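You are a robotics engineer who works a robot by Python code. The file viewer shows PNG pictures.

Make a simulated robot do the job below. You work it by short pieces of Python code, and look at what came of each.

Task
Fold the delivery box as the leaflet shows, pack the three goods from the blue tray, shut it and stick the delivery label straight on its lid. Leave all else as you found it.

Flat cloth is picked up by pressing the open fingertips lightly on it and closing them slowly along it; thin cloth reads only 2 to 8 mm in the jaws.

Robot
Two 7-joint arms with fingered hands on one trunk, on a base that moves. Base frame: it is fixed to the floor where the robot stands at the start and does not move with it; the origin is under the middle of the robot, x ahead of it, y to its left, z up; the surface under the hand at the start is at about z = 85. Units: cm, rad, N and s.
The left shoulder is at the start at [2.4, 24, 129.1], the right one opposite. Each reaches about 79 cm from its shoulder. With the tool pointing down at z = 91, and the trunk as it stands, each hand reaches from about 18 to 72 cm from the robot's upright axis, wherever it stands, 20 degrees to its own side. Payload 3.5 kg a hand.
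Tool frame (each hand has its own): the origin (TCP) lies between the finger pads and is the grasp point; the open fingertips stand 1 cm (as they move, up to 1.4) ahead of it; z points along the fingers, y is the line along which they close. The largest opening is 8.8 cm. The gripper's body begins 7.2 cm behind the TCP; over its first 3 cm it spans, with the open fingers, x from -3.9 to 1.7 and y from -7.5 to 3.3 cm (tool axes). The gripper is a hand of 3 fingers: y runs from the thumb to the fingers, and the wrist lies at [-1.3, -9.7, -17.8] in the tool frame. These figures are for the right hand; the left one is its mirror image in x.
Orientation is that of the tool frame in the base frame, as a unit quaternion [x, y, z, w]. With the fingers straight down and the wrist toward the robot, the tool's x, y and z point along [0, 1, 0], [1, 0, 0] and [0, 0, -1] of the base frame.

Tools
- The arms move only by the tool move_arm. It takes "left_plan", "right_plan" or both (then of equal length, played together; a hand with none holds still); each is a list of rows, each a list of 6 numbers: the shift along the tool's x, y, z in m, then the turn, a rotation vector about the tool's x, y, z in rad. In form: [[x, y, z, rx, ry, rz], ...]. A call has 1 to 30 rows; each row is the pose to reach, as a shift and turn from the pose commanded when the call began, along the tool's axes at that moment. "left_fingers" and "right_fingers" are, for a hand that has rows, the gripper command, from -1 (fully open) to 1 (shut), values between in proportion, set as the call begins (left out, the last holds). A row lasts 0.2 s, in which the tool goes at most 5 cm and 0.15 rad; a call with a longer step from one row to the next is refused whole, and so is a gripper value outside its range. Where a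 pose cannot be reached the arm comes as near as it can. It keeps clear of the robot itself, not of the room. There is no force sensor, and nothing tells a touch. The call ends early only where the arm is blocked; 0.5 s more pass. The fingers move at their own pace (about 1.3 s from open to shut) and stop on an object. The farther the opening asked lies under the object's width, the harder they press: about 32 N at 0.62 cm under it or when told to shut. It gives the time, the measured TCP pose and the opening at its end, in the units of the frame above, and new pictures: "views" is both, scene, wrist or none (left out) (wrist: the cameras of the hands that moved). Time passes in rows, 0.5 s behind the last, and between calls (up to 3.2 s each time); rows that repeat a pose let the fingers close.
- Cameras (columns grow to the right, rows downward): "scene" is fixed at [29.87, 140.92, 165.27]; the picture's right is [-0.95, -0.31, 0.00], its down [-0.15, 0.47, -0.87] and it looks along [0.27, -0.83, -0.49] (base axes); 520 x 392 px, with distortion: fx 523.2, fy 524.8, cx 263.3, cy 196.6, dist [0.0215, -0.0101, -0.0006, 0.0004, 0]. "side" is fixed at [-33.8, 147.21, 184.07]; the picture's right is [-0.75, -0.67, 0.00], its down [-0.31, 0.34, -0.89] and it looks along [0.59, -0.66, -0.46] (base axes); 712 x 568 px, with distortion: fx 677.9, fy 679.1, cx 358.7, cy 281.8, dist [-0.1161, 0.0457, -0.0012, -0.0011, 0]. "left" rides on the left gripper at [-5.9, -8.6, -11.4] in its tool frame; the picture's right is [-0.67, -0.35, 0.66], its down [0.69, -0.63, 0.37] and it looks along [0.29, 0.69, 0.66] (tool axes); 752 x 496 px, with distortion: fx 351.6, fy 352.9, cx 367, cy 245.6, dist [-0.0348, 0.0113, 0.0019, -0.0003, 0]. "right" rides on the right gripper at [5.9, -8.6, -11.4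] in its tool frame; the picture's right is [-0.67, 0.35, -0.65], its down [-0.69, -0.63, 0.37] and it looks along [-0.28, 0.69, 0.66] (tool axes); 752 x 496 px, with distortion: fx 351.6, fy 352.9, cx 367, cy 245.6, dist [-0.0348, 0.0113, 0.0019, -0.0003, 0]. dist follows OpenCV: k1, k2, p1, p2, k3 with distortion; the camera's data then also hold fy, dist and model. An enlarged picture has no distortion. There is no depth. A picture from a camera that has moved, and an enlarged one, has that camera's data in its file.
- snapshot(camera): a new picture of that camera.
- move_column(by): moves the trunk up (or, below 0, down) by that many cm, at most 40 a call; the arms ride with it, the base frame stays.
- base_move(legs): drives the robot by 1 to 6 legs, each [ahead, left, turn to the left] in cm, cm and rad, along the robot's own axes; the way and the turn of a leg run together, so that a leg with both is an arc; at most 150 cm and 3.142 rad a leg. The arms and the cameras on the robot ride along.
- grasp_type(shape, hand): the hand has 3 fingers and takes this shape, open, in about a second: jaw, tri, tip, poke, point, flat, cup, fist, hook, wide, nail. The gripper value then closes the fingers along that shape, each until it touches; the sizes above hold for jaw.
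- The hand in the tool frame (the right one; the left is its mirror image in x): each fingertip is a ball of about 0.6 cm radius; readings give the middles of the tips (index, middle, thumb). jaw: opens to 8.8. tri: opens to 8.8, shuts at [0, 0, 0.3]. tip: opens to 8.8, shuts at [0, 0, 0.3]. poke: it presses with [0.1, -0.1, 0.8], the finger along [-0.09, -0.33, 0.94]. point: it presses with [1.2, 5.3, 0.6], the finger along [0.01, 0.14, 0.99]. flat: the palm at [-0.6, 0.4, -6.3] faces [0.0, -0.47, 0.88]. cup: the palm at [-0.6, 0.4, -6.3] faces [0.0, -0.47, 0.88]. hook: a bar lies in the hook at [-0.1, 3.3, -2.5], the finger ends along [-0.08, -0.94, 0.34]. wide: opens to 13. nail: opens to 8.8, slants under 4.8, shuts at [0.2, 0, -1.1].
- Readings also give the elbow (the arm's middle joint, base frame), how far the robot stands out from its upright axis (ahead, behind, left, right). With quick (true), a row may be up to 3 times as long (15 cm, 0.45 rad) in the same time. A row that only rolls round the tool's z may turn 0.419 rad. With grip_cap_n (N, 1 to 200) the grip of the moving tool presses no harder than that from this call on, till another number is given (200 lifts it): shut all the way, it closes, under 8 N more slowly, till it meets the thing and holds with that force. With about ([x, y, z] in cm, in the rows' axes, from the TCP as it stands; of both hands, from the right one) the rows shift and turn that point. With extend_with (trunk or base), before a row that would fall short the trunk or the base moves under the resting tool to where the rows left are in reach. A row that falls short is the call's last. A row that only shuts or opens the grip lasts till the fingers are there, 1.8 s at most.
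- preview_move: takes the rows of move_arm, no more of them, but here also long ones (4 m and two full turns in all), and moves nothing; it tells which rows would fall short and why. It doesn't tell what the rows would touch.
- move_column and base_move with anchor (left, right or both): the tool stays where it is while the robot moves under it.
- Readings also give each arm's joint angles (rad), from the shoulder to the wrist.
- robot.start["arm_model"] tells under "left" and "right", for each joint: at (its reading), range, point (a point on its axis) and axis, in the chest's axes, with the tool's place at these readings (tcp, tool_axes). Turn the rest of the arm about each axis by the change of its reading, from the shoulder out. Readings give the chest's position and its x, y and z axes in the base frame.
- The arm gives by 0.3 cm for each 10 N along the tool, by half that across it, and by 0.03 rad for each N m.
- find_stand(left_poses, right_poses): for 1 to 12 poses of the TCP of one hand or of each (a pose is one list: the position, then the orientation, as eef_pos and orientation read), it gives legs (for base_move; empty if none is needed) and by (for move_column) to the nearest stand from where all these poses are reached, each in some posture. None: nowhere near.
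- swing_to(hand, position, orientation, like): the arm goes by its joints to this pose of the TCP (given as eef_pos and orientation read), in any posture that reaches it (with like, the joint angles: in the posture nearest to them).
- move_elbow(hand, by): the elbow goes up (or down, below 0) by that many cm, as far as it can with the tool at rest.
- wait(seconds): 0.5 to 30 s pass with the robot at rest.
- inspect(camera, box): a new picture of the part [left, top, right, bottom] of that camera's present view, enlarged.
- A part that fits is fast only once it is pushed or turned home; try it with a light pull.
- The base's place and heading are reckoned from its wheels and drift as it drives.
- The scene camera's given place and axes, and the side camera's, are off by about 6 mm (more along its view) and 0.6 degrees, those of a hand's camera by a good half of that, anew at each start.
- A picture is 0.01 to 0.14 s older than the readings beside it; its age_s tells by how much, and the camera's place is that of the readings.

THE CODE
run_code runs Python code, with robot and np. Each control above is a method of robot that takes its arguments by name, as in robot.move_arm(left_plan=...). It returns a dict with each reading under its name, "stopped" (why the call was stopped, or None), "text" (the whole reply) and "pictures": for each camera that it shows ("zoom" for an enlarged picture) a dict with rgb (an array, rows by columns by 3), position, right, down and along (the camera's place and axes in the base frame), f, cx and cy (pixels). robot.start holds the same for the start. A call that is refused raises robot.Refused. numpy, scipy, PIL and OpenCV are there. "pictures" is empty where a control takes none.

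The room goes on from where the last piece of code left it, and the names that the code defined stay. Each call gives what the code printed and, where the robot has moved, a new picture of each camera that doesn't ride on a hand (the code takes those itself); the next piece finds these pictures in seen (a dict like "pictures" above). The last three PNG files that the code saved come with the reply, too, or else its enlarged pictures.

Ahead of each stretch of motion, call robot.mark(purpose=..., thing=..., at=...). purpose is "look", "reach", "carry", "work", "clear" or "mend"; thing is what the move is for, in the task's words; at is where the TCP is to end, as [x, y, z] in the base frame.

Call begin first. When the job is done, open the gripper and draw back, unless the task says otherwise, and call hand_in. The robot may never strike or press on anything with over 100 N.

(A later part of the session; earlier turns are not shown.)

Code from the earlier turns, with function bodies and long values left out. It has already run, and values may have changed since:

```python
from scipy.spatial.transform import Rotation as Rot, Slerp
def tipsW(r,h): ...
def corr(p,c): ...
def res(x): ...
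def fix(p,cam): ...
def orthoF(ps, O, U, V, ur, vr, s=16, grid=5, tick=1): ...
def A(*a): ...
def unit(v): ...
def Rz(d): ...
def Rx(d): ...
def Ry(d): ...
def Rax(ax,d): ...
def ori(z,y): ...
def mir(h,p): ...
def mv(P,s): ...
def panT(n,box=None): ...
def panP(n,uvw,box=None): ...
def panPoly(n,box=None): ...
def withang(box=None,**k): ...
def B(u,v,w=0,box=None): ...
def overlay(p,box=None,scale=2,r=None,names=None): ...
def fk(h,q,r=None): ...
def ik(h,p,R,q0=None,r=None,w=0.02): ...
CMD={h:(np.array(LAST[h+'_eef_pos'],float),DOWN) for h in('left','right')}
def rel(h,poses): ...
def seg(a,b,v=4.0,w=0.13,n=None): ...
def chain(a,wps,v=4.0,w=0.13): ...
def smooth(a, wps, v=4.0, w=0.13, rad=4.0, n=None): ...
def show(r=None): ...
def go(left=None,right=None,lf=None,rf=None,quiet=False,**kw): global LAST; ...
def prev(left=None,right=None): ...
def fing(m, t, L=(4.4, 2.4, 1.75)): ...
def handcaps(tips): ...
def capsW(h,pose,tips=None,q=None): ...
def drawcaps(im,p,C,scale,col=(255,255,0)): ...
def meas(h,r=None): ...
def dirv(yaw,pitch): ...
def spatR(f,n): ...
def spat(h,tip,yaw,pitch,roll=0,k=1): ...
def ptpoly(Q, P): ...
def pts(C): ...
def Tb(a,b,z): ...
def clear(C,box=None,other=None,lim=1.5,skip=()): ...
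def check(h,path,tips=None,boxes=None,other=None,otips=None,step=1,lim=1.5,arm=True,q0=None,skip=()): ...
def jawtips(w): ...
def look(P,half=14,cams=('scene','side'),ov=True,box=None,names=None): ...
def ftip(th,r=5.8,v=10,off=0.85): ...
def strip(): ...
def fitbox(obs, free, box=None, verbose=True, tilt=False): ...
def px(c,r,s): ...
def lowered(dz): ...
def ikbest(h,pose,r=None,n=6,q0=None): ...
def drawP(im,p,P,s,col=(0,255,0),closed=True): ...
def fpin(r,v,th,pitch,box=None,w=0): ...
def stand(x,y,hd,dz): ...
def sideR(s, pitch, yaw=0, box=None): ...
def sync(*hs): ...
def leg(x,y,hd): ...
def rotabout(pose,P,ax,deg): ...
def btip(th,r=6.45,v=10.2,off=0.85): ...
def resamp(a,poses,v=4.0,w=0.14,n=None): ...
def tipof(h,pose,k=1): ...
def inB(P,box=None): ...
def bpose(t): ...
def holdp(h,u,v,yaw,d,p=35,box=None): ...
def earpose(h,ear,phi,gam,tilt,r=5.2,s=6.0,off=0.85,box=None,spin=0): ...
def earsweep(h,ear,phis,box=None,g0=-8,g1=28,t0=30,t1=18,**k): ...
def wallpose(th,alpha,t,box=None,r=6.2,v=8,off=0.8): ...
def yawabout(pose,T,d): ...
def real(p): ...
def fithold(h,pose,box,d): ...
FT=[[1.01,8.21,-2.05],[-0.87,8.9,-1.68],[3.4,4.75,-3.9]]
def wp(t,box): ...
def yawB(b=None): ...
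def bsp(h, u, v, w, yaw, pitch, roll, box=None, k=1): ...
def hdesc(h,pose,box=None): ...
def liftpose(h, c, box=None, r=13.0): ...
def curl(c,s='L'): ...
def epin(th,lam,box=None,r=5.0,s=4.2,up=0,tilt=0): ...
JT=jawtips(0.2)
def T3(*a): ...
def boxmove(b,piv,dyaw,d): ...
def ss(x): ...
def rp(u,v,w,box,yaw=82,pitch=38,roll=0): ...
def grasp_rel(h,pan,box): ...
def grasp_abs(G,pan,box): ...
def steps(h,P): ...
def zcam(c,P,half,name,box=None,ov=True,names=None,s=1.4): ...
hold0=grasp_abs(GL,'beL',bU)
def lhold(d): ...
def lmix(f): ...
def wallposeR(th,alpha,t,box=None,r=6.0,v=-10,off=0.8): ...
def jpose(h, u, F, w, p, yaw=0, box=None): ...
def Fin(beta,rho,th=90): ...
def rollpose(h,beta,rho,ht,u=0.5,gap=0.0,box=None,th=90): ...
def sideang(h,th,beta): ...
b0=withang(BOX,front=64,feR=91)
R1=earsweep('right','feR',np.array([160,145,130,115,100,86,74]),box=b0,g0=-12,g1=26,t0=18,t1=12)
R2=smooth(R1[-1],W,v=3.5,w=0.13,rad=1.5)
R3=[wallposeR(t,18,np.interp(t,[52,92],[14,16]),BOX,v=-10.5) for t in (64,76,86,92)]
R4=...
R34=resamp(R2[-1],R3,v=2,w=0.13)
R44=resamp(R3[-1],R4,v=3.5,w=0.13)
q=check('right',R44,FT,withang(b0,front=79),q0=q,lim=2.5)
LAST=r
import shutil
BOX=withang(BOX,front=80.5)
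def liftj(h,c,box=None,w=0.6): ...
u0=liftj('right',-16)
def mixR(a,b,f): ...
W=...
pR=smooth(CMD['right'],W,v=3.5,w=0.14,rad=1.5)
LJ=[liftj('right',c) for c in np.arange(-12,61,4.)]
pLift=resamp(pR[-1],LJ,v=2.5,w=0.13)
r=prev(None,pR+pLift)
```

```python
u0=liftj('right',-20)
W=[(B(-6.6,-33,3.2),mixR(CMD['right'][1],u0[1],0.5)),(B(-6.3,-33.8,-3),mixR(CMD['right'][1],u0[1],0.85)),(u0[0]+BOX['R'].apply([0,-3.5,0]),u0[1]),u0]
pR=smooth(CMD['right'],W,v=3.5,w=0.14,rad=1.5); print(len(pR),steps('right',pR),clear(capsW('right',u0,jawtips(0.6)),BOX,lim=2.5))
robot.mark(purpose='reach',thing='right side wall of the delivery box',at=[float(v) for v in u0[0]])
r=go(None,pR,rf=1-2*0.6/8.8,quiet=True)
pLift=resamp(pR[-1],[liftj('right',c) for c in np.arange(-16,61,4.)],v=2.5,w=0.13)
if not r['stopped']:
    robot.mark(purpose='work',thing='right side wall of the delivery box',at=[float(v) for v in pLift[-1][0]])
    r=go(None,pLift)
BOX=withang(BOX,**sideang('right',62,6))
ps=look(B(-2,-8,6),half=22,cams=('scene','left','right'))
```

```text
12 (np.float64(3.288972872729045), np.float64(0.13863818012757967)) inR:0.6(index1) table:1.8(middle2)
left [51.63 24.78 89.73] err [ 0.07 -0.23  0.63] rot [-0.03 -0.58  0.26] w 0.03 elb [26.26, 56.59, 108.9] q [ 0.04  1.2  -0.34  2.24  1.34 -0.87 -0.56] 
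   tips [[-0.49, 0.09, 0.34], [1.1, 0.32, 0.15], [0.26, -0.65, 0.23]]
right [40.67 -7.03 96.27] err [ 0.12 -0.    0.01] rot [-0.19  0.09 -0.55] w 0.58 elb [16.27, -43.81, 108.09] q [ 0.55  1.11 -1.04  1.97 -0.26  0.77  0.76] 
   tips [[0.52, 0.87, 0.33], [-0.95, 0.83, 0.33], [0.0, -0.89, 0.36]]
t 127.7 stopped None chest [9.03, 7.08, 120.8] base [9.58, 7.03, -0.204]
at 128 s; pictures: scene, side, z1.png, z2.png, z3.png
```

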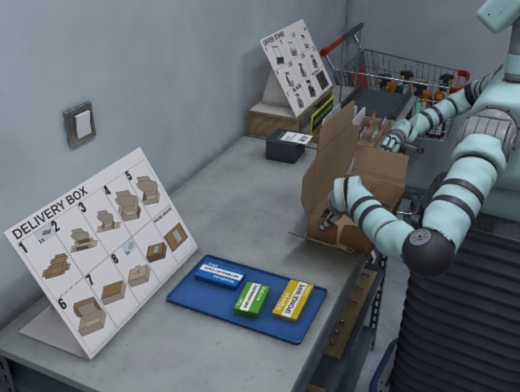

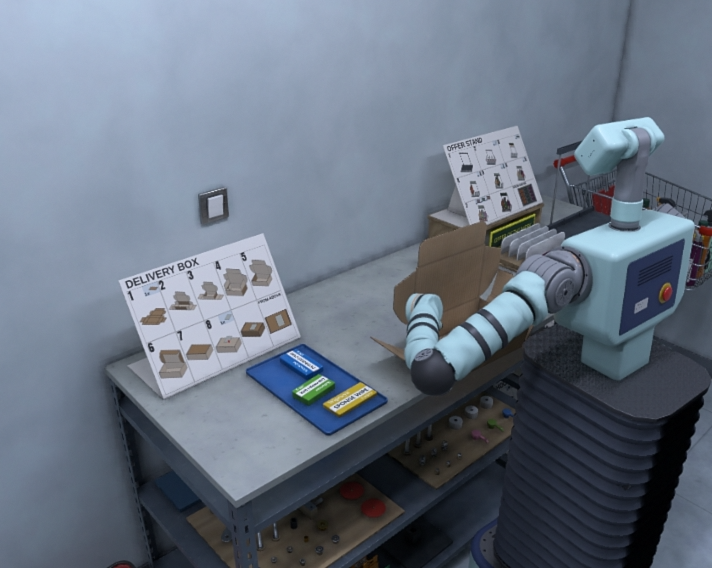

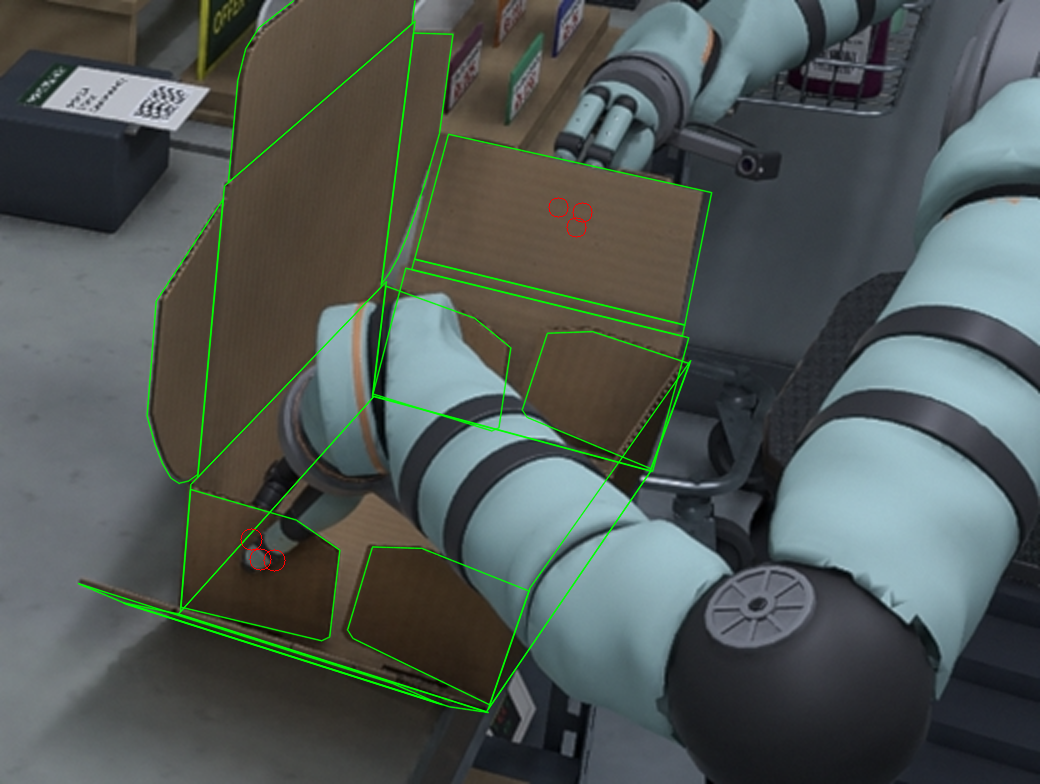

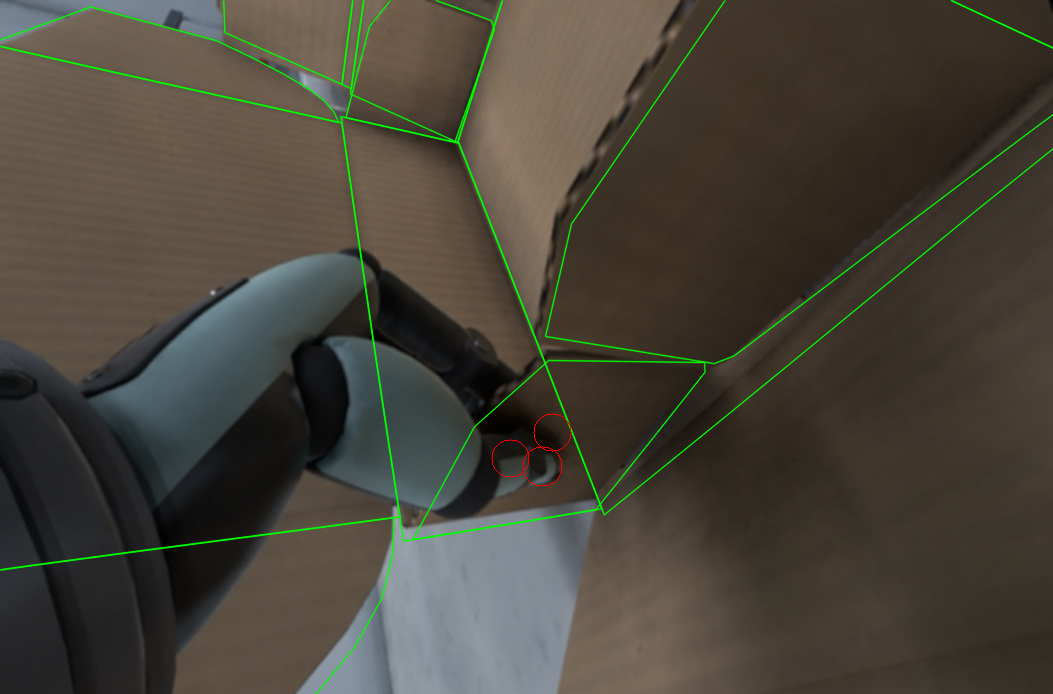

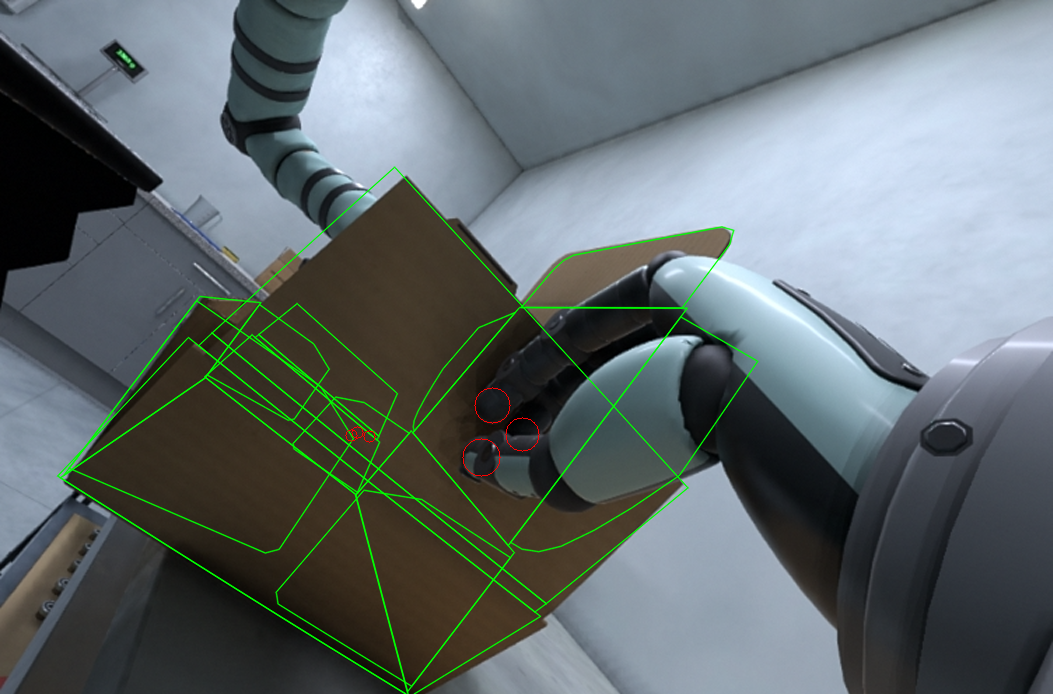

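```python
Fs=[A(13.6*np.cos(np.radians(c)),13.6*np.sin(np.radians(c))) for c in (63,70,79,88)]+[Fin(22,5.3),Fin(38,5.3),Fin(52,5.3)]
ws=[1.5,2.8,4.2,5.6,7.0,8.0,8.2]; pp=[33,33,33,33,33,33,33]
pR=[jpose('right',0,F,w,p,0) for F,w,p in zip(Fs,ws,pp)]
pL=[lmix(f) for f in (0.3,0,0,0,0.5,1,1)]
print(steps('right',pR),steps('left',pL))
angs=[(65,7),(71,9),(79,11),(87,14),(90,22),(90,38),(90,52)]
for P,w,a in zip(pR,ws,angs):
    print(inB(P[0]).round(1),clear(capsW('right',P,jawtips(w)),withang(BOX,**sideang('right',*a)),lim=2.5))
r=prev(pL,pR)
if 'every row' in r['text']:
    r=go(pL,pR,rf=1-2*8.2/8.8); BOX=withang(BOX,**sideang('right',90,52))
    print(inB(tipsW(LAST,'right')))
    ps=look(B(0,-10,8),half=18,cams=('scene','left','right'))
```

```text
(np.float64(1.773105727877547), np.float64(0.03490658503988686)) (np.float64(0.8354325784429019), np.float64(0.028099800957108397))
[  0.  -20.7  11.2] inR:-0.0(middle2)
[ -0.  -19.5  11.3] inR:0.3(middle2)
[ -0.  -17.9  11.3] inR:0.3(middle3)
[  0.  -16.1  10.9] inR:0.3(middle3)
[ -0.  -14.6  10.5] outR:2.4(thumb2) inR:-0.0(middle3)
[ -0.  -13.4   9.5] feR:2.1(thumb2) beR:2.0(thumb2) outR:1.4(thumb2) inR:-0.0(middle3)
[  0.  -12.3   8.6] feR:1.2(thumb2) beR:1.0(thumb2) outR:0.4(thumb2) topR:2.5(thumb2) inR:-0.0(middle3)
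every row is in reach
left fingertips at the last pose, as now bent (base frame): [[51.2, 25.0, 88.6], [52.6, 24.8, 89.4], [51.9, 25.8, 89.1]]
right fingertips at the last pose, as now bent (base frame): [[42.3, 2.3, 94.3], [43.7, 2.0, 94.3], [42.6, 1.2, 92.8]]
left [51.74 25.02 90.13] err [0.18 0.01 1.03] rot [ 0.13 -0.81  0.06] w 0.03 elb [26.12, 56.83, 109.13] q [ 0.04  1.22 -0.33  2.24  1.36 -0.86 -0.58] 
   tips [[-0.49, -0.17, 0.25], [0.7, -0.31, -0.1], [0.24, -1.21, 0.29]]
right [42.46  0.34 94.4 ] err [-0.16 -1.14  0.74] rot [ 2.64 -0.93 -0.72] w 8.26 elb [20.22, -39.25, 103.44] q [ 0.61  0.85 -1.11  1.86 -0.29  0.67  0.77] 
   tips [[0.51, 4.41, 0.41], [-0.89, 6.41, -0.33], [-0.01, -4.73, 0.21]]
t 129.5 stopped None chest [8.95, 6.83, 120.95] base [9.58, 7.01, -0.204]
[[ -0.43 -10.9   12.95]
 [  0.96 -10.55  15.06]
 [  0.08 -15.68   5.16]]
at 129 s; pictures: scene, side, z1.png, z2.png, z3.png
```

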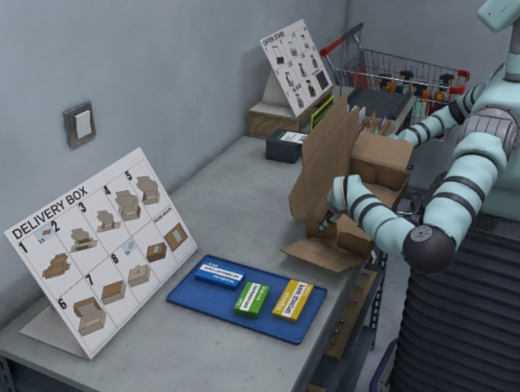

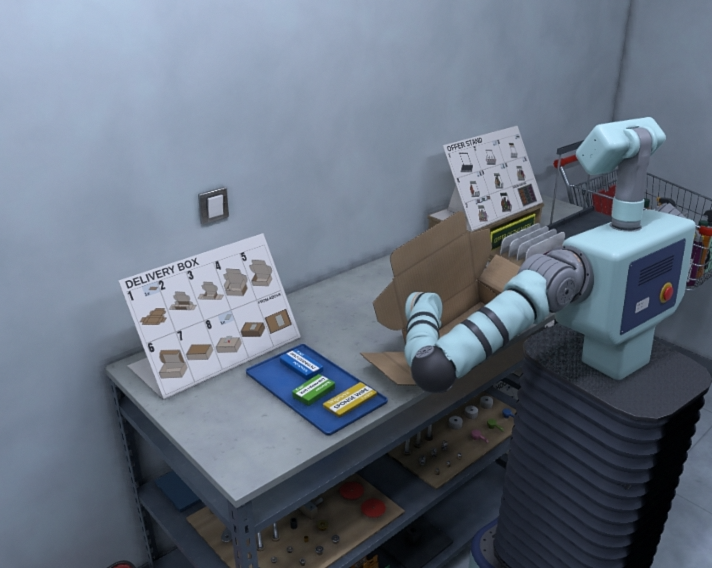

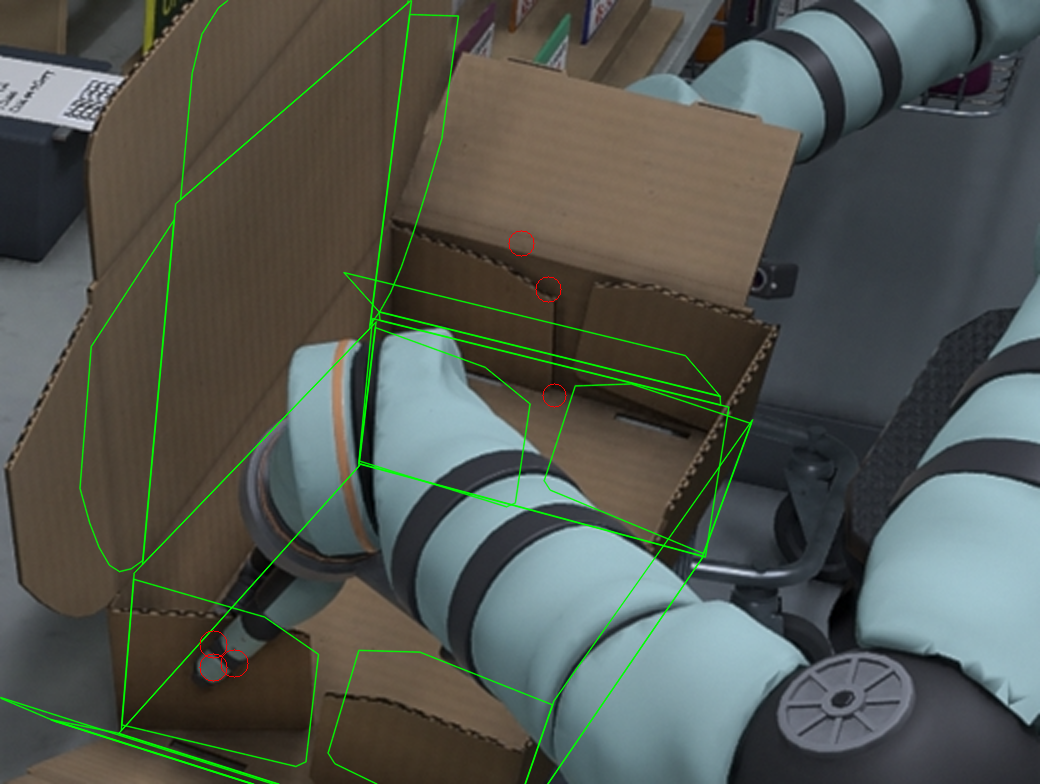

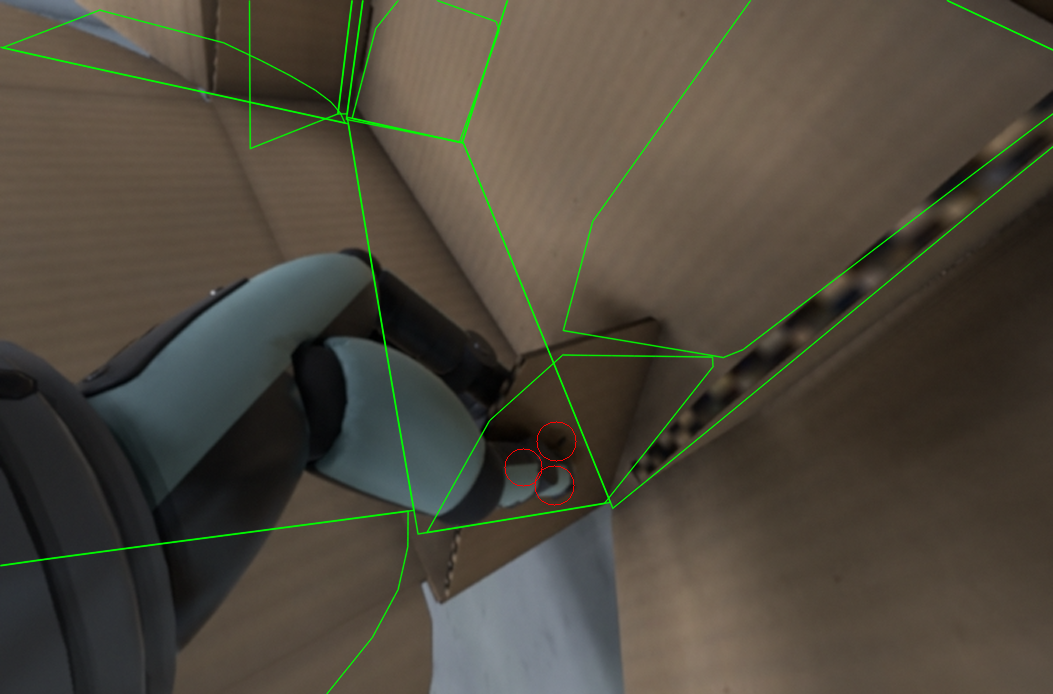

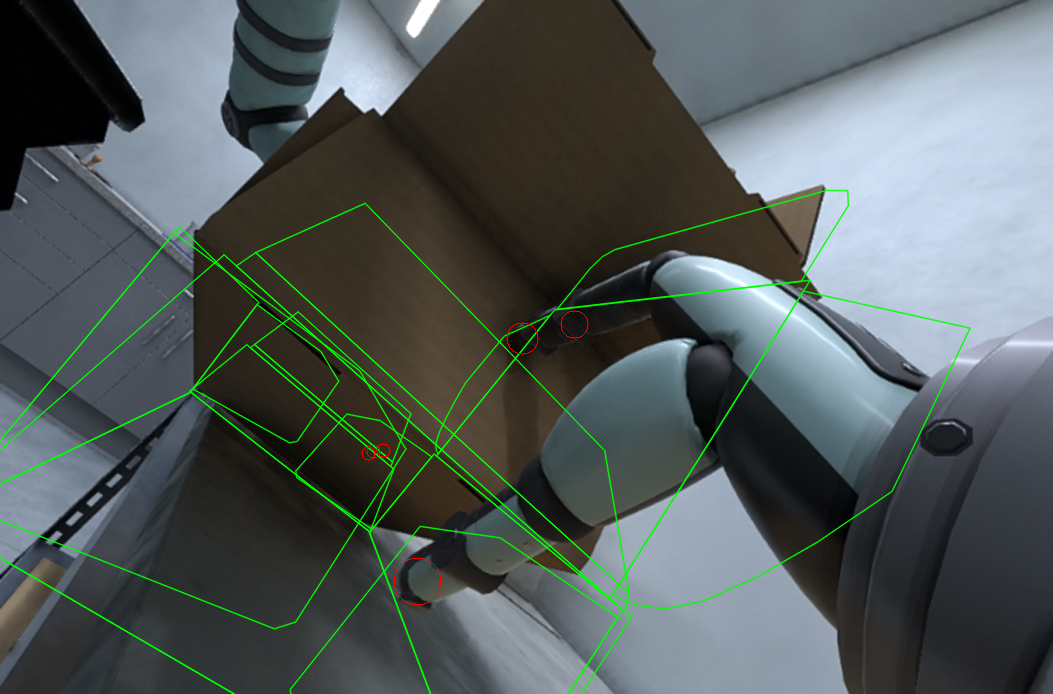

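```python
ps=look(B(7,-9,20),half=12,cams=('scene','side'),ov=False)
pl=zcam('left',B(8,-9,18),14,'z3.png',ov=False)
```

```text
at 129 s; pictures: z1.png, z2.png, z3.png
```

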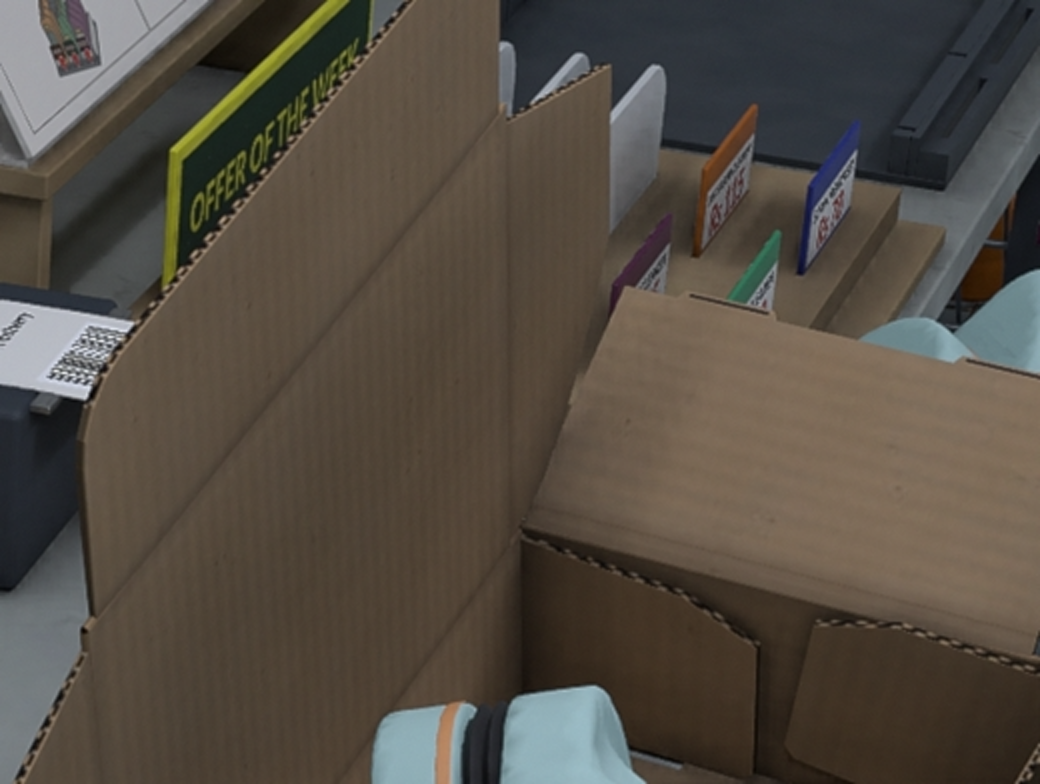

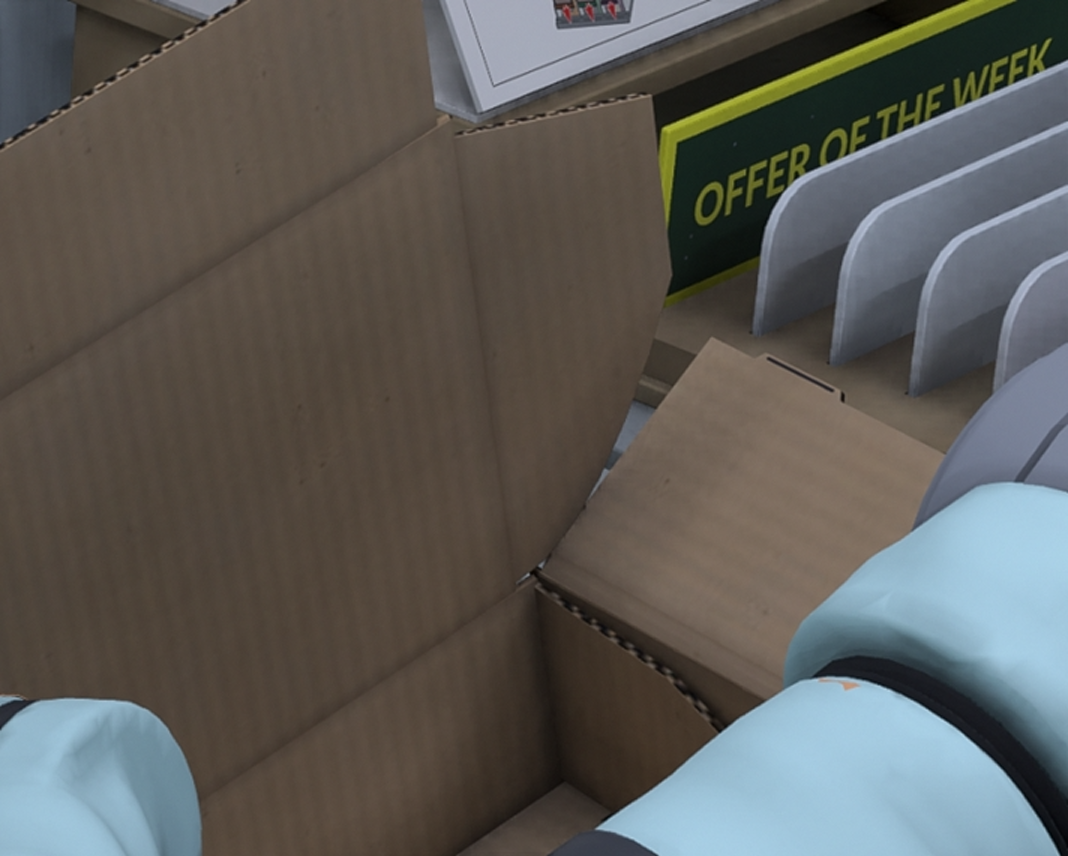

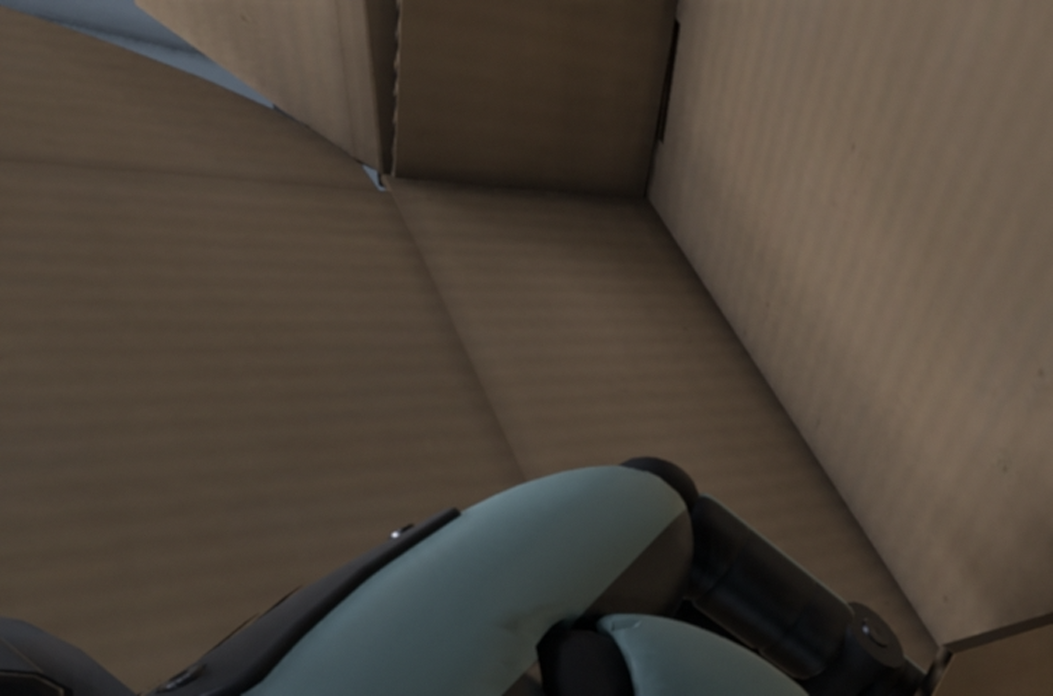

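```python
wps=[jpose('right',0,F,8.2,p,0) for F,p in (((-2.6,12.4),34),((0.5,10.9),38),((4.5,9.5),42),((9.3,9.6),42))]
pR=resamp(CMD['right'],wps,v=2.2,w=0.1); pL=[lmix(f) for f in (0.6,0.2,0)]
for P in pR: print(inB(P[0]).round(1),clear(capsW('right',P,jawtips(8.2)),withang(BOX,**sideang('right',90,0)),lim=3,skip=('inR','outR','topR','feR','beR')))
robot.mark(purpose='mend',thing='right side wall of the delivery box',at=[float(v) for v in pR[-1][0]])
r=go(pL,pR); BOX=withang(BOX,back=89,**sideang('right',48,0))
ps=look(B(0,-4,8),half=22,cams=('scene','left','right'))
```

```text
[  0.  -14.3   8.5] 
[ -0.  -16.2   7.8] 
[ -0.  -18.2   7.1] table:2.7(thumb2)
[  0.  -20.1   6.6] table:2.3(thumb2)
[  0.  -22.1   6.3] table:2.0(thumb2)
[  0.  -24.2   6.3] table:2.1(thumb2)
[ -0.  -26.2   6.3] table:2.1(thumb2)
left [51.78 25.04 90.19] err [ 0.02  0.06 -0.09] rot [ 0.24 -0.02 -0.06] w 0.03 elb [27.18, 56.57, 110.03] q [ 0.09  1.24 -0.35  2.24  1.42 -0.9  -0.54] 
   tips [[-0.55, -0.07, 0.2], [0.8, 0.27, 0.02], [0.33, -0.92, 0.17]]
right [ 39.81 -12.12  91.39] err [-0.03 -0.01 -0.  ] rot [-0.33  0.06 -0.39] w 8.1 elb [15.87, -45.03, 110.2] q [ 0.59  1.2  -1.15  1.87 -0.35  0.88  0.73] 
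   tips [[0.53, 4.55, 0.33], [-0.92, 4.75, 0.3], [-0.01, -4.73, 0.21]]
t 131.9 stopped None chest [9.24, 7.19, 121.0] base [9.58, 7.03, -0.204]
at 132 s; pictures: scene, side, z1.png, z2.png, z3.png
```

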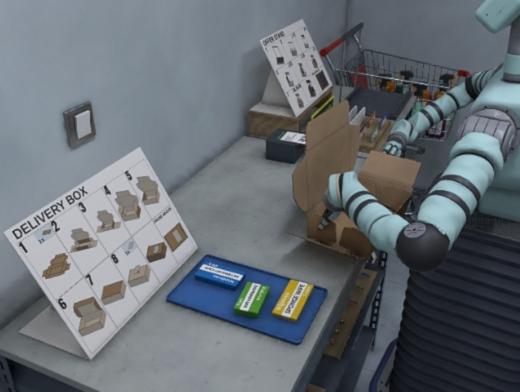

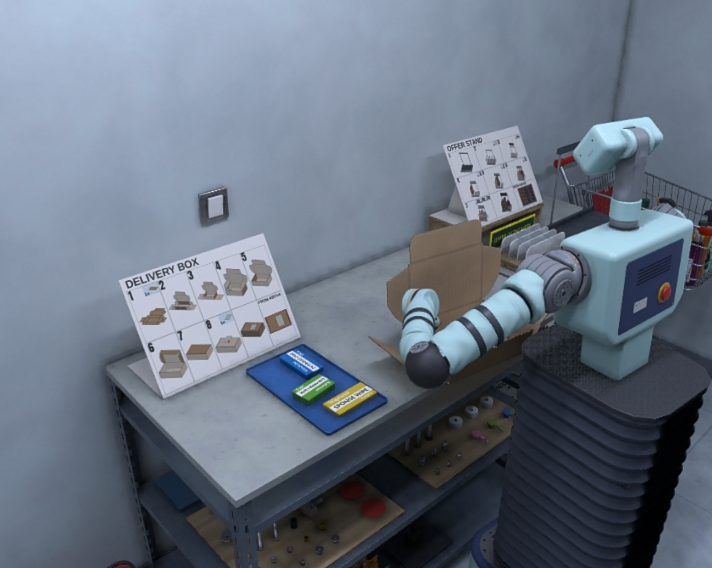

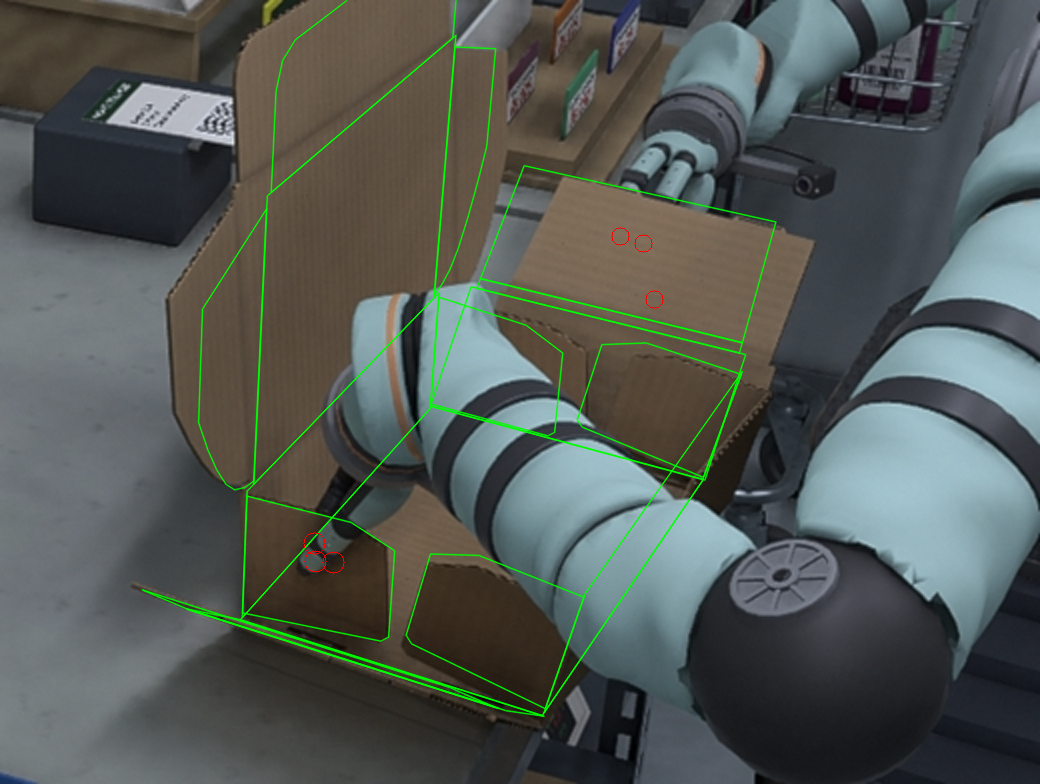

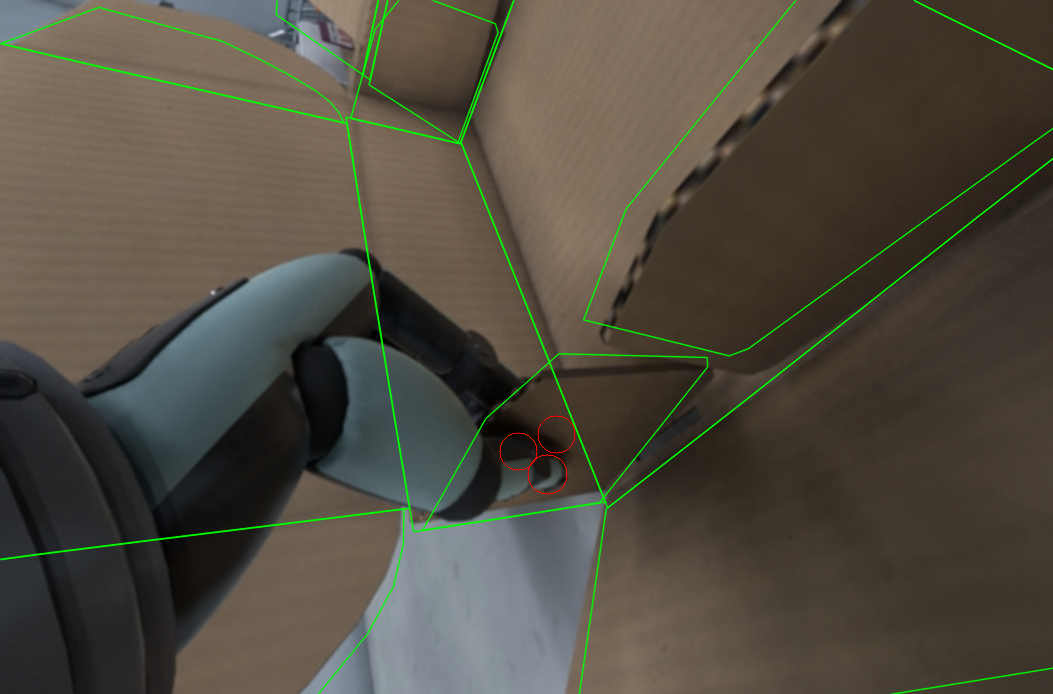

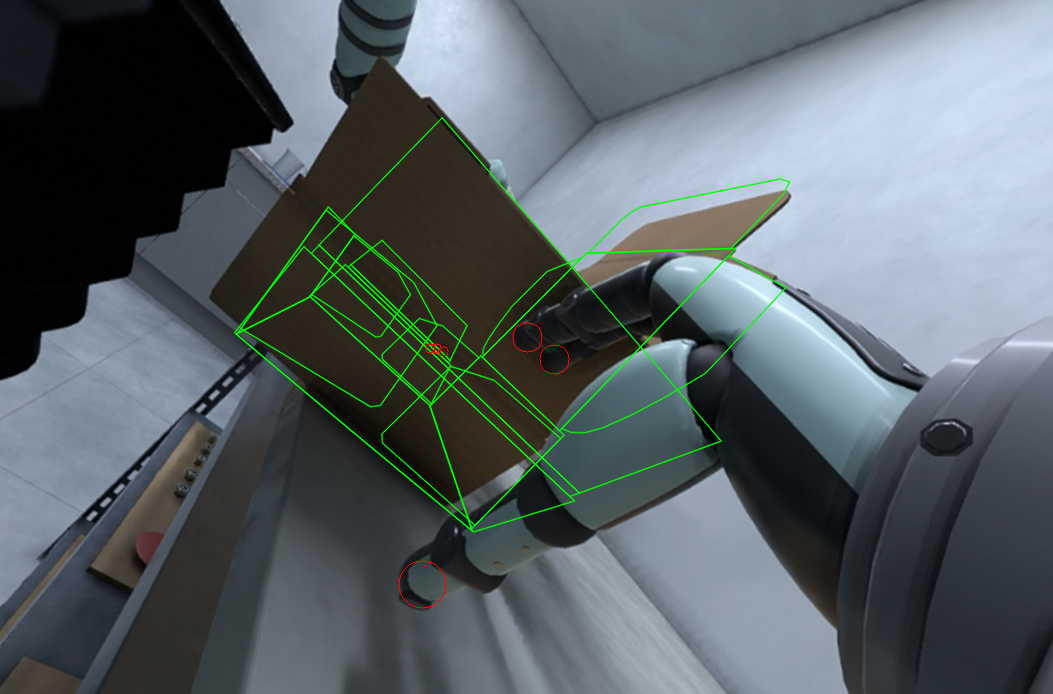

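```python
ps=look(B(2,0,13),half=25,cams=('scene','side','left'),ov=False); rc=fix(robot.snapshot(camera='right')['pictures']['right'],'right')
```

```text
at 132 s; pictures: z1.png, z2.png, z3.png
```

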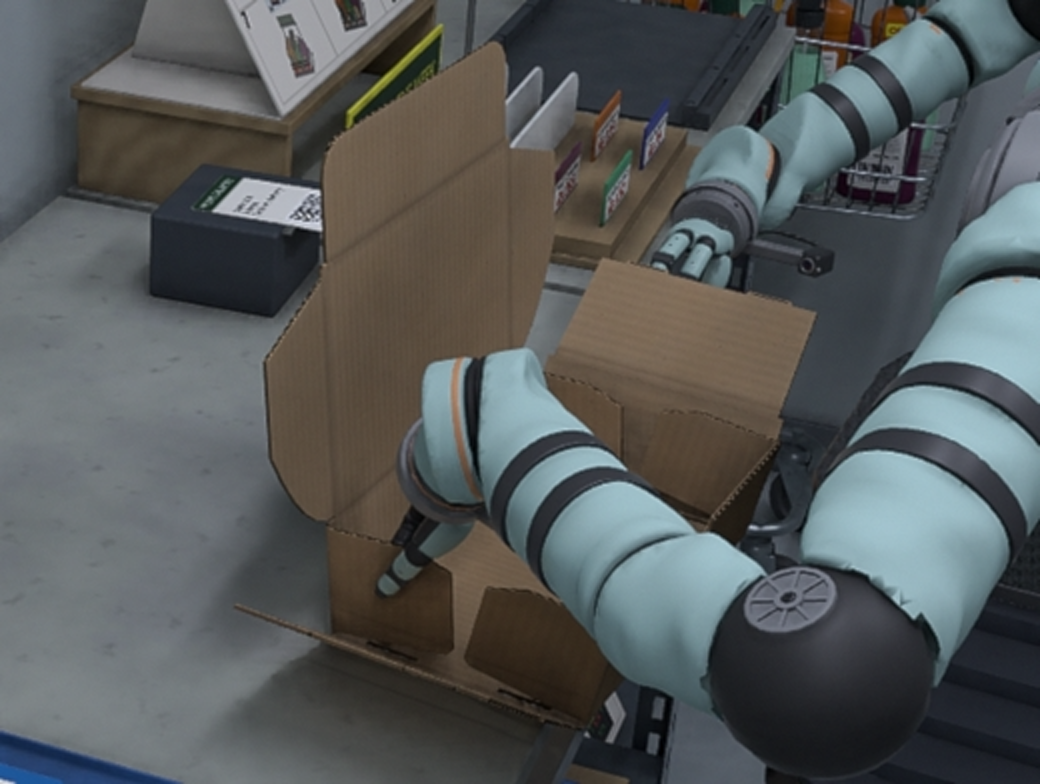

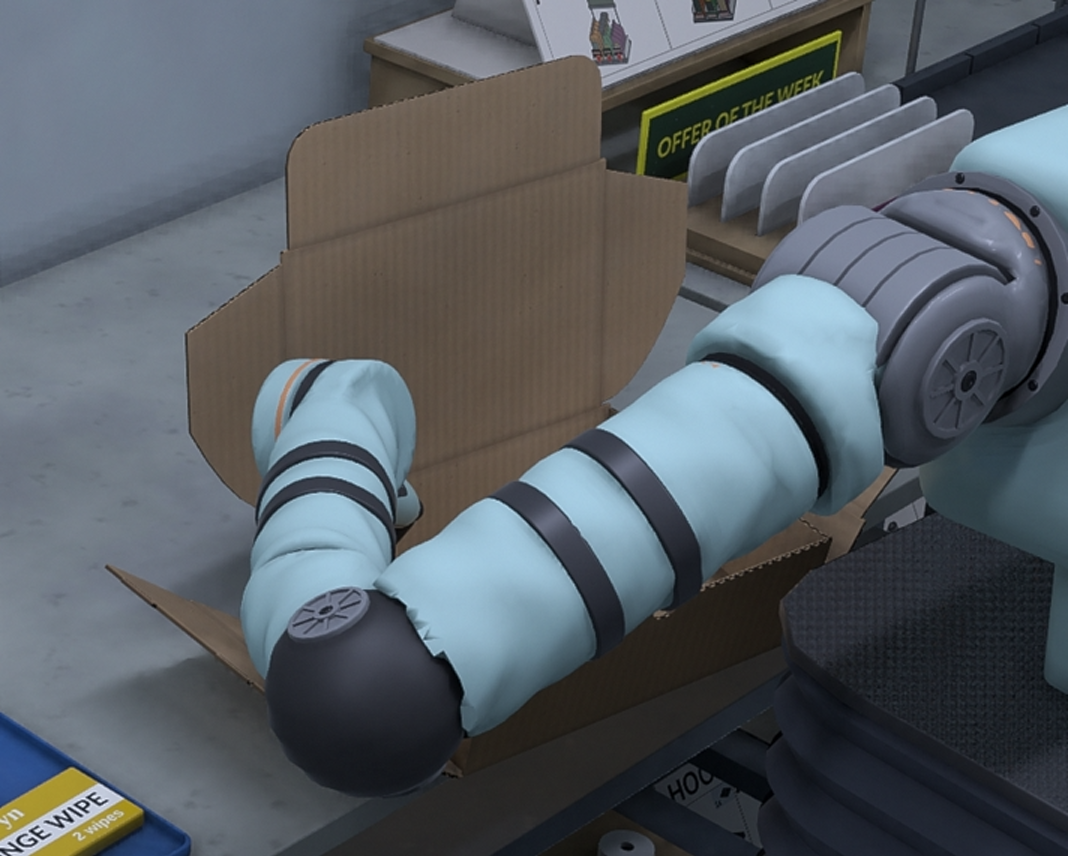

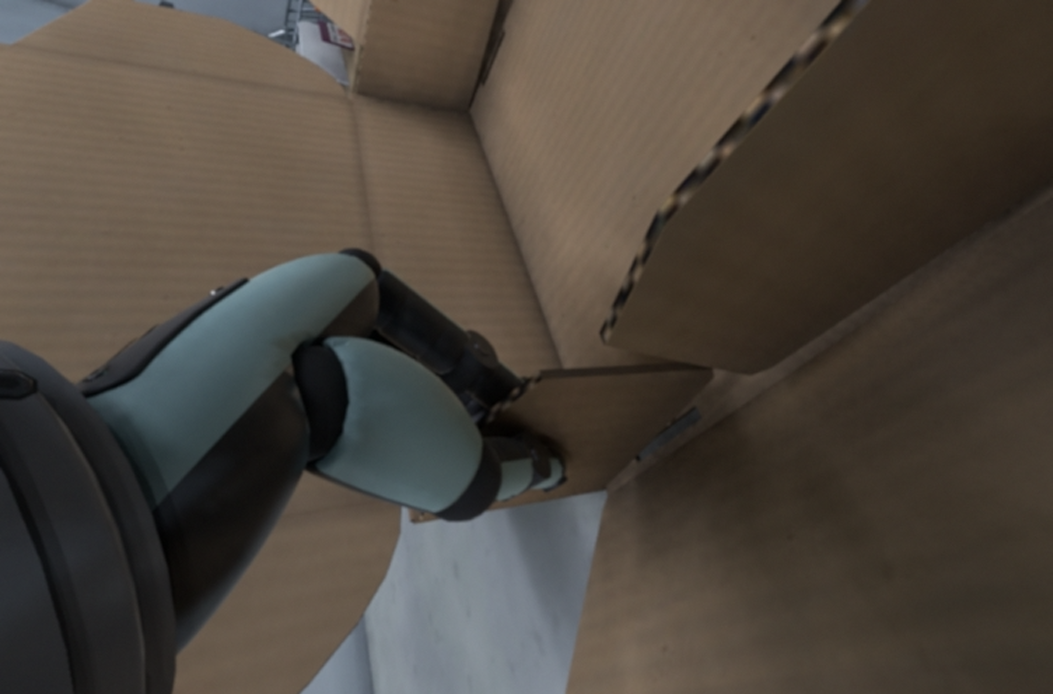

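```python
sc,sd,lc=ps['scene'],ps['side'],ps['left']
S=lambda n,uv,c,r:(n,uv,px(c,r,2),sc); D=lambda n,uv,c,r:(n,uv,px(c,r,1.5),sd); Lc=lambda n,uv,c,r:(n,uv,px(c,r,1.4),lc); Rc=lambda n,uv,c,r:(n,uv,px(c,r,1.4),rc)
obs=[S('flL',(30,19.4),266,362),S('flR',(30,-19.4),554,151),D('flL',(30,19.4),187,331),D('flR',(30,-19.4),687,183),D('lid',(33.2,12.45),281,252),D('lid',(33.2,-12.45),604,159),
S('floor',(4.54,12.9),392,651),S('floor',(-4.54,12.9),523,700),S('inR',(7.93,-29.8),602,258),S('inR',(-7.93,-29.8),815,311),S('outR',(-8.65,-21.45),781,421),S('front',(-16.4,-13.25),777,441),S('inL',(7.93,29.8),234,605),D('inL',(7.93,29.8),106,566),D('front',(-16.4,-13.25),830,538),D('floor',(-8.55,13.4),462,775),
S('beL',(14.6,21.3),450,571),S('beL',(9.2,21.3),454,648),S('feL',(-14.6,21.3),487,589),S('feL',(-9.2,21.3),464,656),S('beR',(14.6,-21.3),622,406),S('feR',(-14.6,-21.3),664,410),S('back',(16.5,13.25),328,529),
Lc('floor',(8.45,-13.15,0.1),470,110),Lc('floor',(8.55,13.4),606,490),Lc('beL',(14.6,21.3),540,374),Lc('beL',(9.2,21.3),712,368),Lc('feL',(-14.6,21.3),607,338),Lc('back',(16.5,13.25),412,520),Lc('back',(16.4,-13.2),352,92),
Rc('floor',(-8.6,-13.5),210,297),Rc('outR',(-8.65,-21.45),299,176),Rc('inR',(-7.93,-29.8),383,57),Rc('floor',(8.6,-13.5),451,500)]
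BOX=fitbox(obs,['x','y','z','yaw','pitch','roll','back','lid','front','outL','feL','beL','outR','inR','feR','beR'],withang(BOX,topR=-2))
print(inB(tipsW(LAST,'right')),inB(tipsW(LAST,'left')))
print([panT('beL')[1].inv().apply(T-panT('beL')[0]).round(2) for T in tipsW(LAST,'left')])
```

```text
p [43.9  14.28 85.09] ypr [-15.86  -0.1   -0.36] {'front': np.float64(81.7), 'back': np.float64(83.8), 'beL': np.float64(96.6), 'lid': np.float64(-0.2), 'beR': np.float64(93.3), 'tuck': 0, 'feL': np.float64(90.6), 'feR': np.float64(88.1), 'outL': np.float64(34.6), 'topL': 2, 'inL': 2, 'outR': np.float64(69.6), 'topR': -2, 'inR': np.float64(-31.4)} 
res [-0.23  0.01  0.09 -0.15 -0.14  0.14  0.1  -0.11  0.01  0.03  0.14 -0.08  0.05  0.04  0.11  0.04 -0.03 -0.09  0.08  0.12  0.03 -0.11  0.24 -0.22  0.    0.04
  0.02 -0.03  0.01 -0.17 -0.12  0.08  0.13  0.02  0.01 -0.03 -0.04 -0.06  0.24  0.09  0.06  0.08  0.01  0.02  0.02 -0.36 -0.02  0.05  0.11  0.26  0.03  0.11
 -0.08  0.    0.03  0.08 -0.03  0.28 -0.11 -0.04 -0.2   0.01  0.03  0.34  0.05  0.04 -0.25  0.45]
[[  2.54 -23.31   9.29]
 [  3.98 -23.1    9.46]
 [  3.5  -29.55   2.47]] [[ 4.22 12.43  4.76]
 [ 5.43 12.41  5.48]
 [ 4.75 13.46  5.17]]
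[array([12.82, 18.13,  0.26]), array([13.66, 17.02,  0.41]), array([13.28, 17.54, -0.71])]
at 132 s; pictures: none, as the robot has not moved
```

```python
yb=yawB(); BOX['p'][2]=85.05; BOX['R']=Rz(yb)
st=[(69.6,-33),(76,-31),(83,-28),(90,-24),(90,-8),(90,8),(90,24),(90,38),(90,50)]
Q=[jpose('right',0.5,Fin(b_,5.3,t),8.2,p,0) for (t,b_),p in zip(st,[39,36,34,33,33,33,33,33,33])]
pR=resamp(CMD['right'],Q,v=1.7,w=0.1); print(len(pR))
for P,a in zip(Q,st):
    print(inB(P[0]).round(1),clear(capsW('right',P,jawtips(8.2)),withang(BOX,**sideang('right',*a)),lim=2.5))
r=prev(None,pR)
if 'every row' in r['text']:
    robot.mark(purpose='work',thing='right side wall of the delivery box',at=[float(v) for v in pR[-1][0]])
    k=int(len(pR)*0.68)
    r=go(None,pR[:k]); print(inB(tipsW(LAST,'right')))
    ps=look(B(0,-10,8),half=18,cams=('scene','side','right'),box=withang(BOX,**sideang('right',90,10)))
```

```text
10
[  0.5 -24.6   7.1] inR:-0.5(middle2)
[  0.5 -23.    7.9] inR:-0.2(middle2)
[  0.5 -21.2   8.7] inR:-0.0(middle3)
[  0.5 -19.3   9.4] inR:-0.0(middle3)
[  0.5 -17.8  10. ] inR:-0.0(middle3)
[  0.5 -16.3  10.2] inR:-0.0(middle3)
[  0.5 -14.7  10. ] inR:-0.0(middle3)
[  0.5 -13.4   9.4] feR:2.1(thumb2) beR:2.3(thumb2) outR:1.5(thumb2) inR:-0.0(middle3)
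[  0.5 -12.5   8.7] feR:1.3(thumb2) beR:1.4(thumb2) outR:0.6(thumb2) topR:2.5(thumb2) inR:-0.0(middle3)
every row is in reach
right fingertips at the last pose, as now bent (base frame): [[41.3, 4.9, 97.6], [42.7, 4.6, 97.7], [40.3, -0.2, 89.8]]
left [51.79 25.09 90.19] err [ 0.03  0.11 -0.09] rot [ 0.32 -0.04  0.07] w 0.03 elb [27.2, 56.6, 109.79] q [ 0.09  1.24 -0.35  2.24  1.42 -0.9  -0.54] 
   tips [[-0.55, -0.07, 0.2], [0.73, 0.02, -0.06], [0.24, -1.02, 0.32]]
right [39.16 -3.66 94.78] err [-0.12  0.16  0.08] rot [-0.19  0.01 -0.24] w 8.11 elb [15.84, -43.12, 106.17] q [ 0.5   1.04 -1.07  2.04 -0.21  0.61  0.71] 
   tips [[0.53, 4.55, 0.33], [-0.92, 4.75, 0.3], [-0.01, -4.73, 0.21]]
t 133.7 stopped None chest [9.22, 7.23, 121.0] base [9.58, 7.03, -0.204]
[[ -0.18 -15.79  13.36]
 [  1.27 -15.71  13.54]
 [  0.35 -20.97   5.66]]
at 134 s; pictures: scene, side, z1.png, z2.png, z3.png
```

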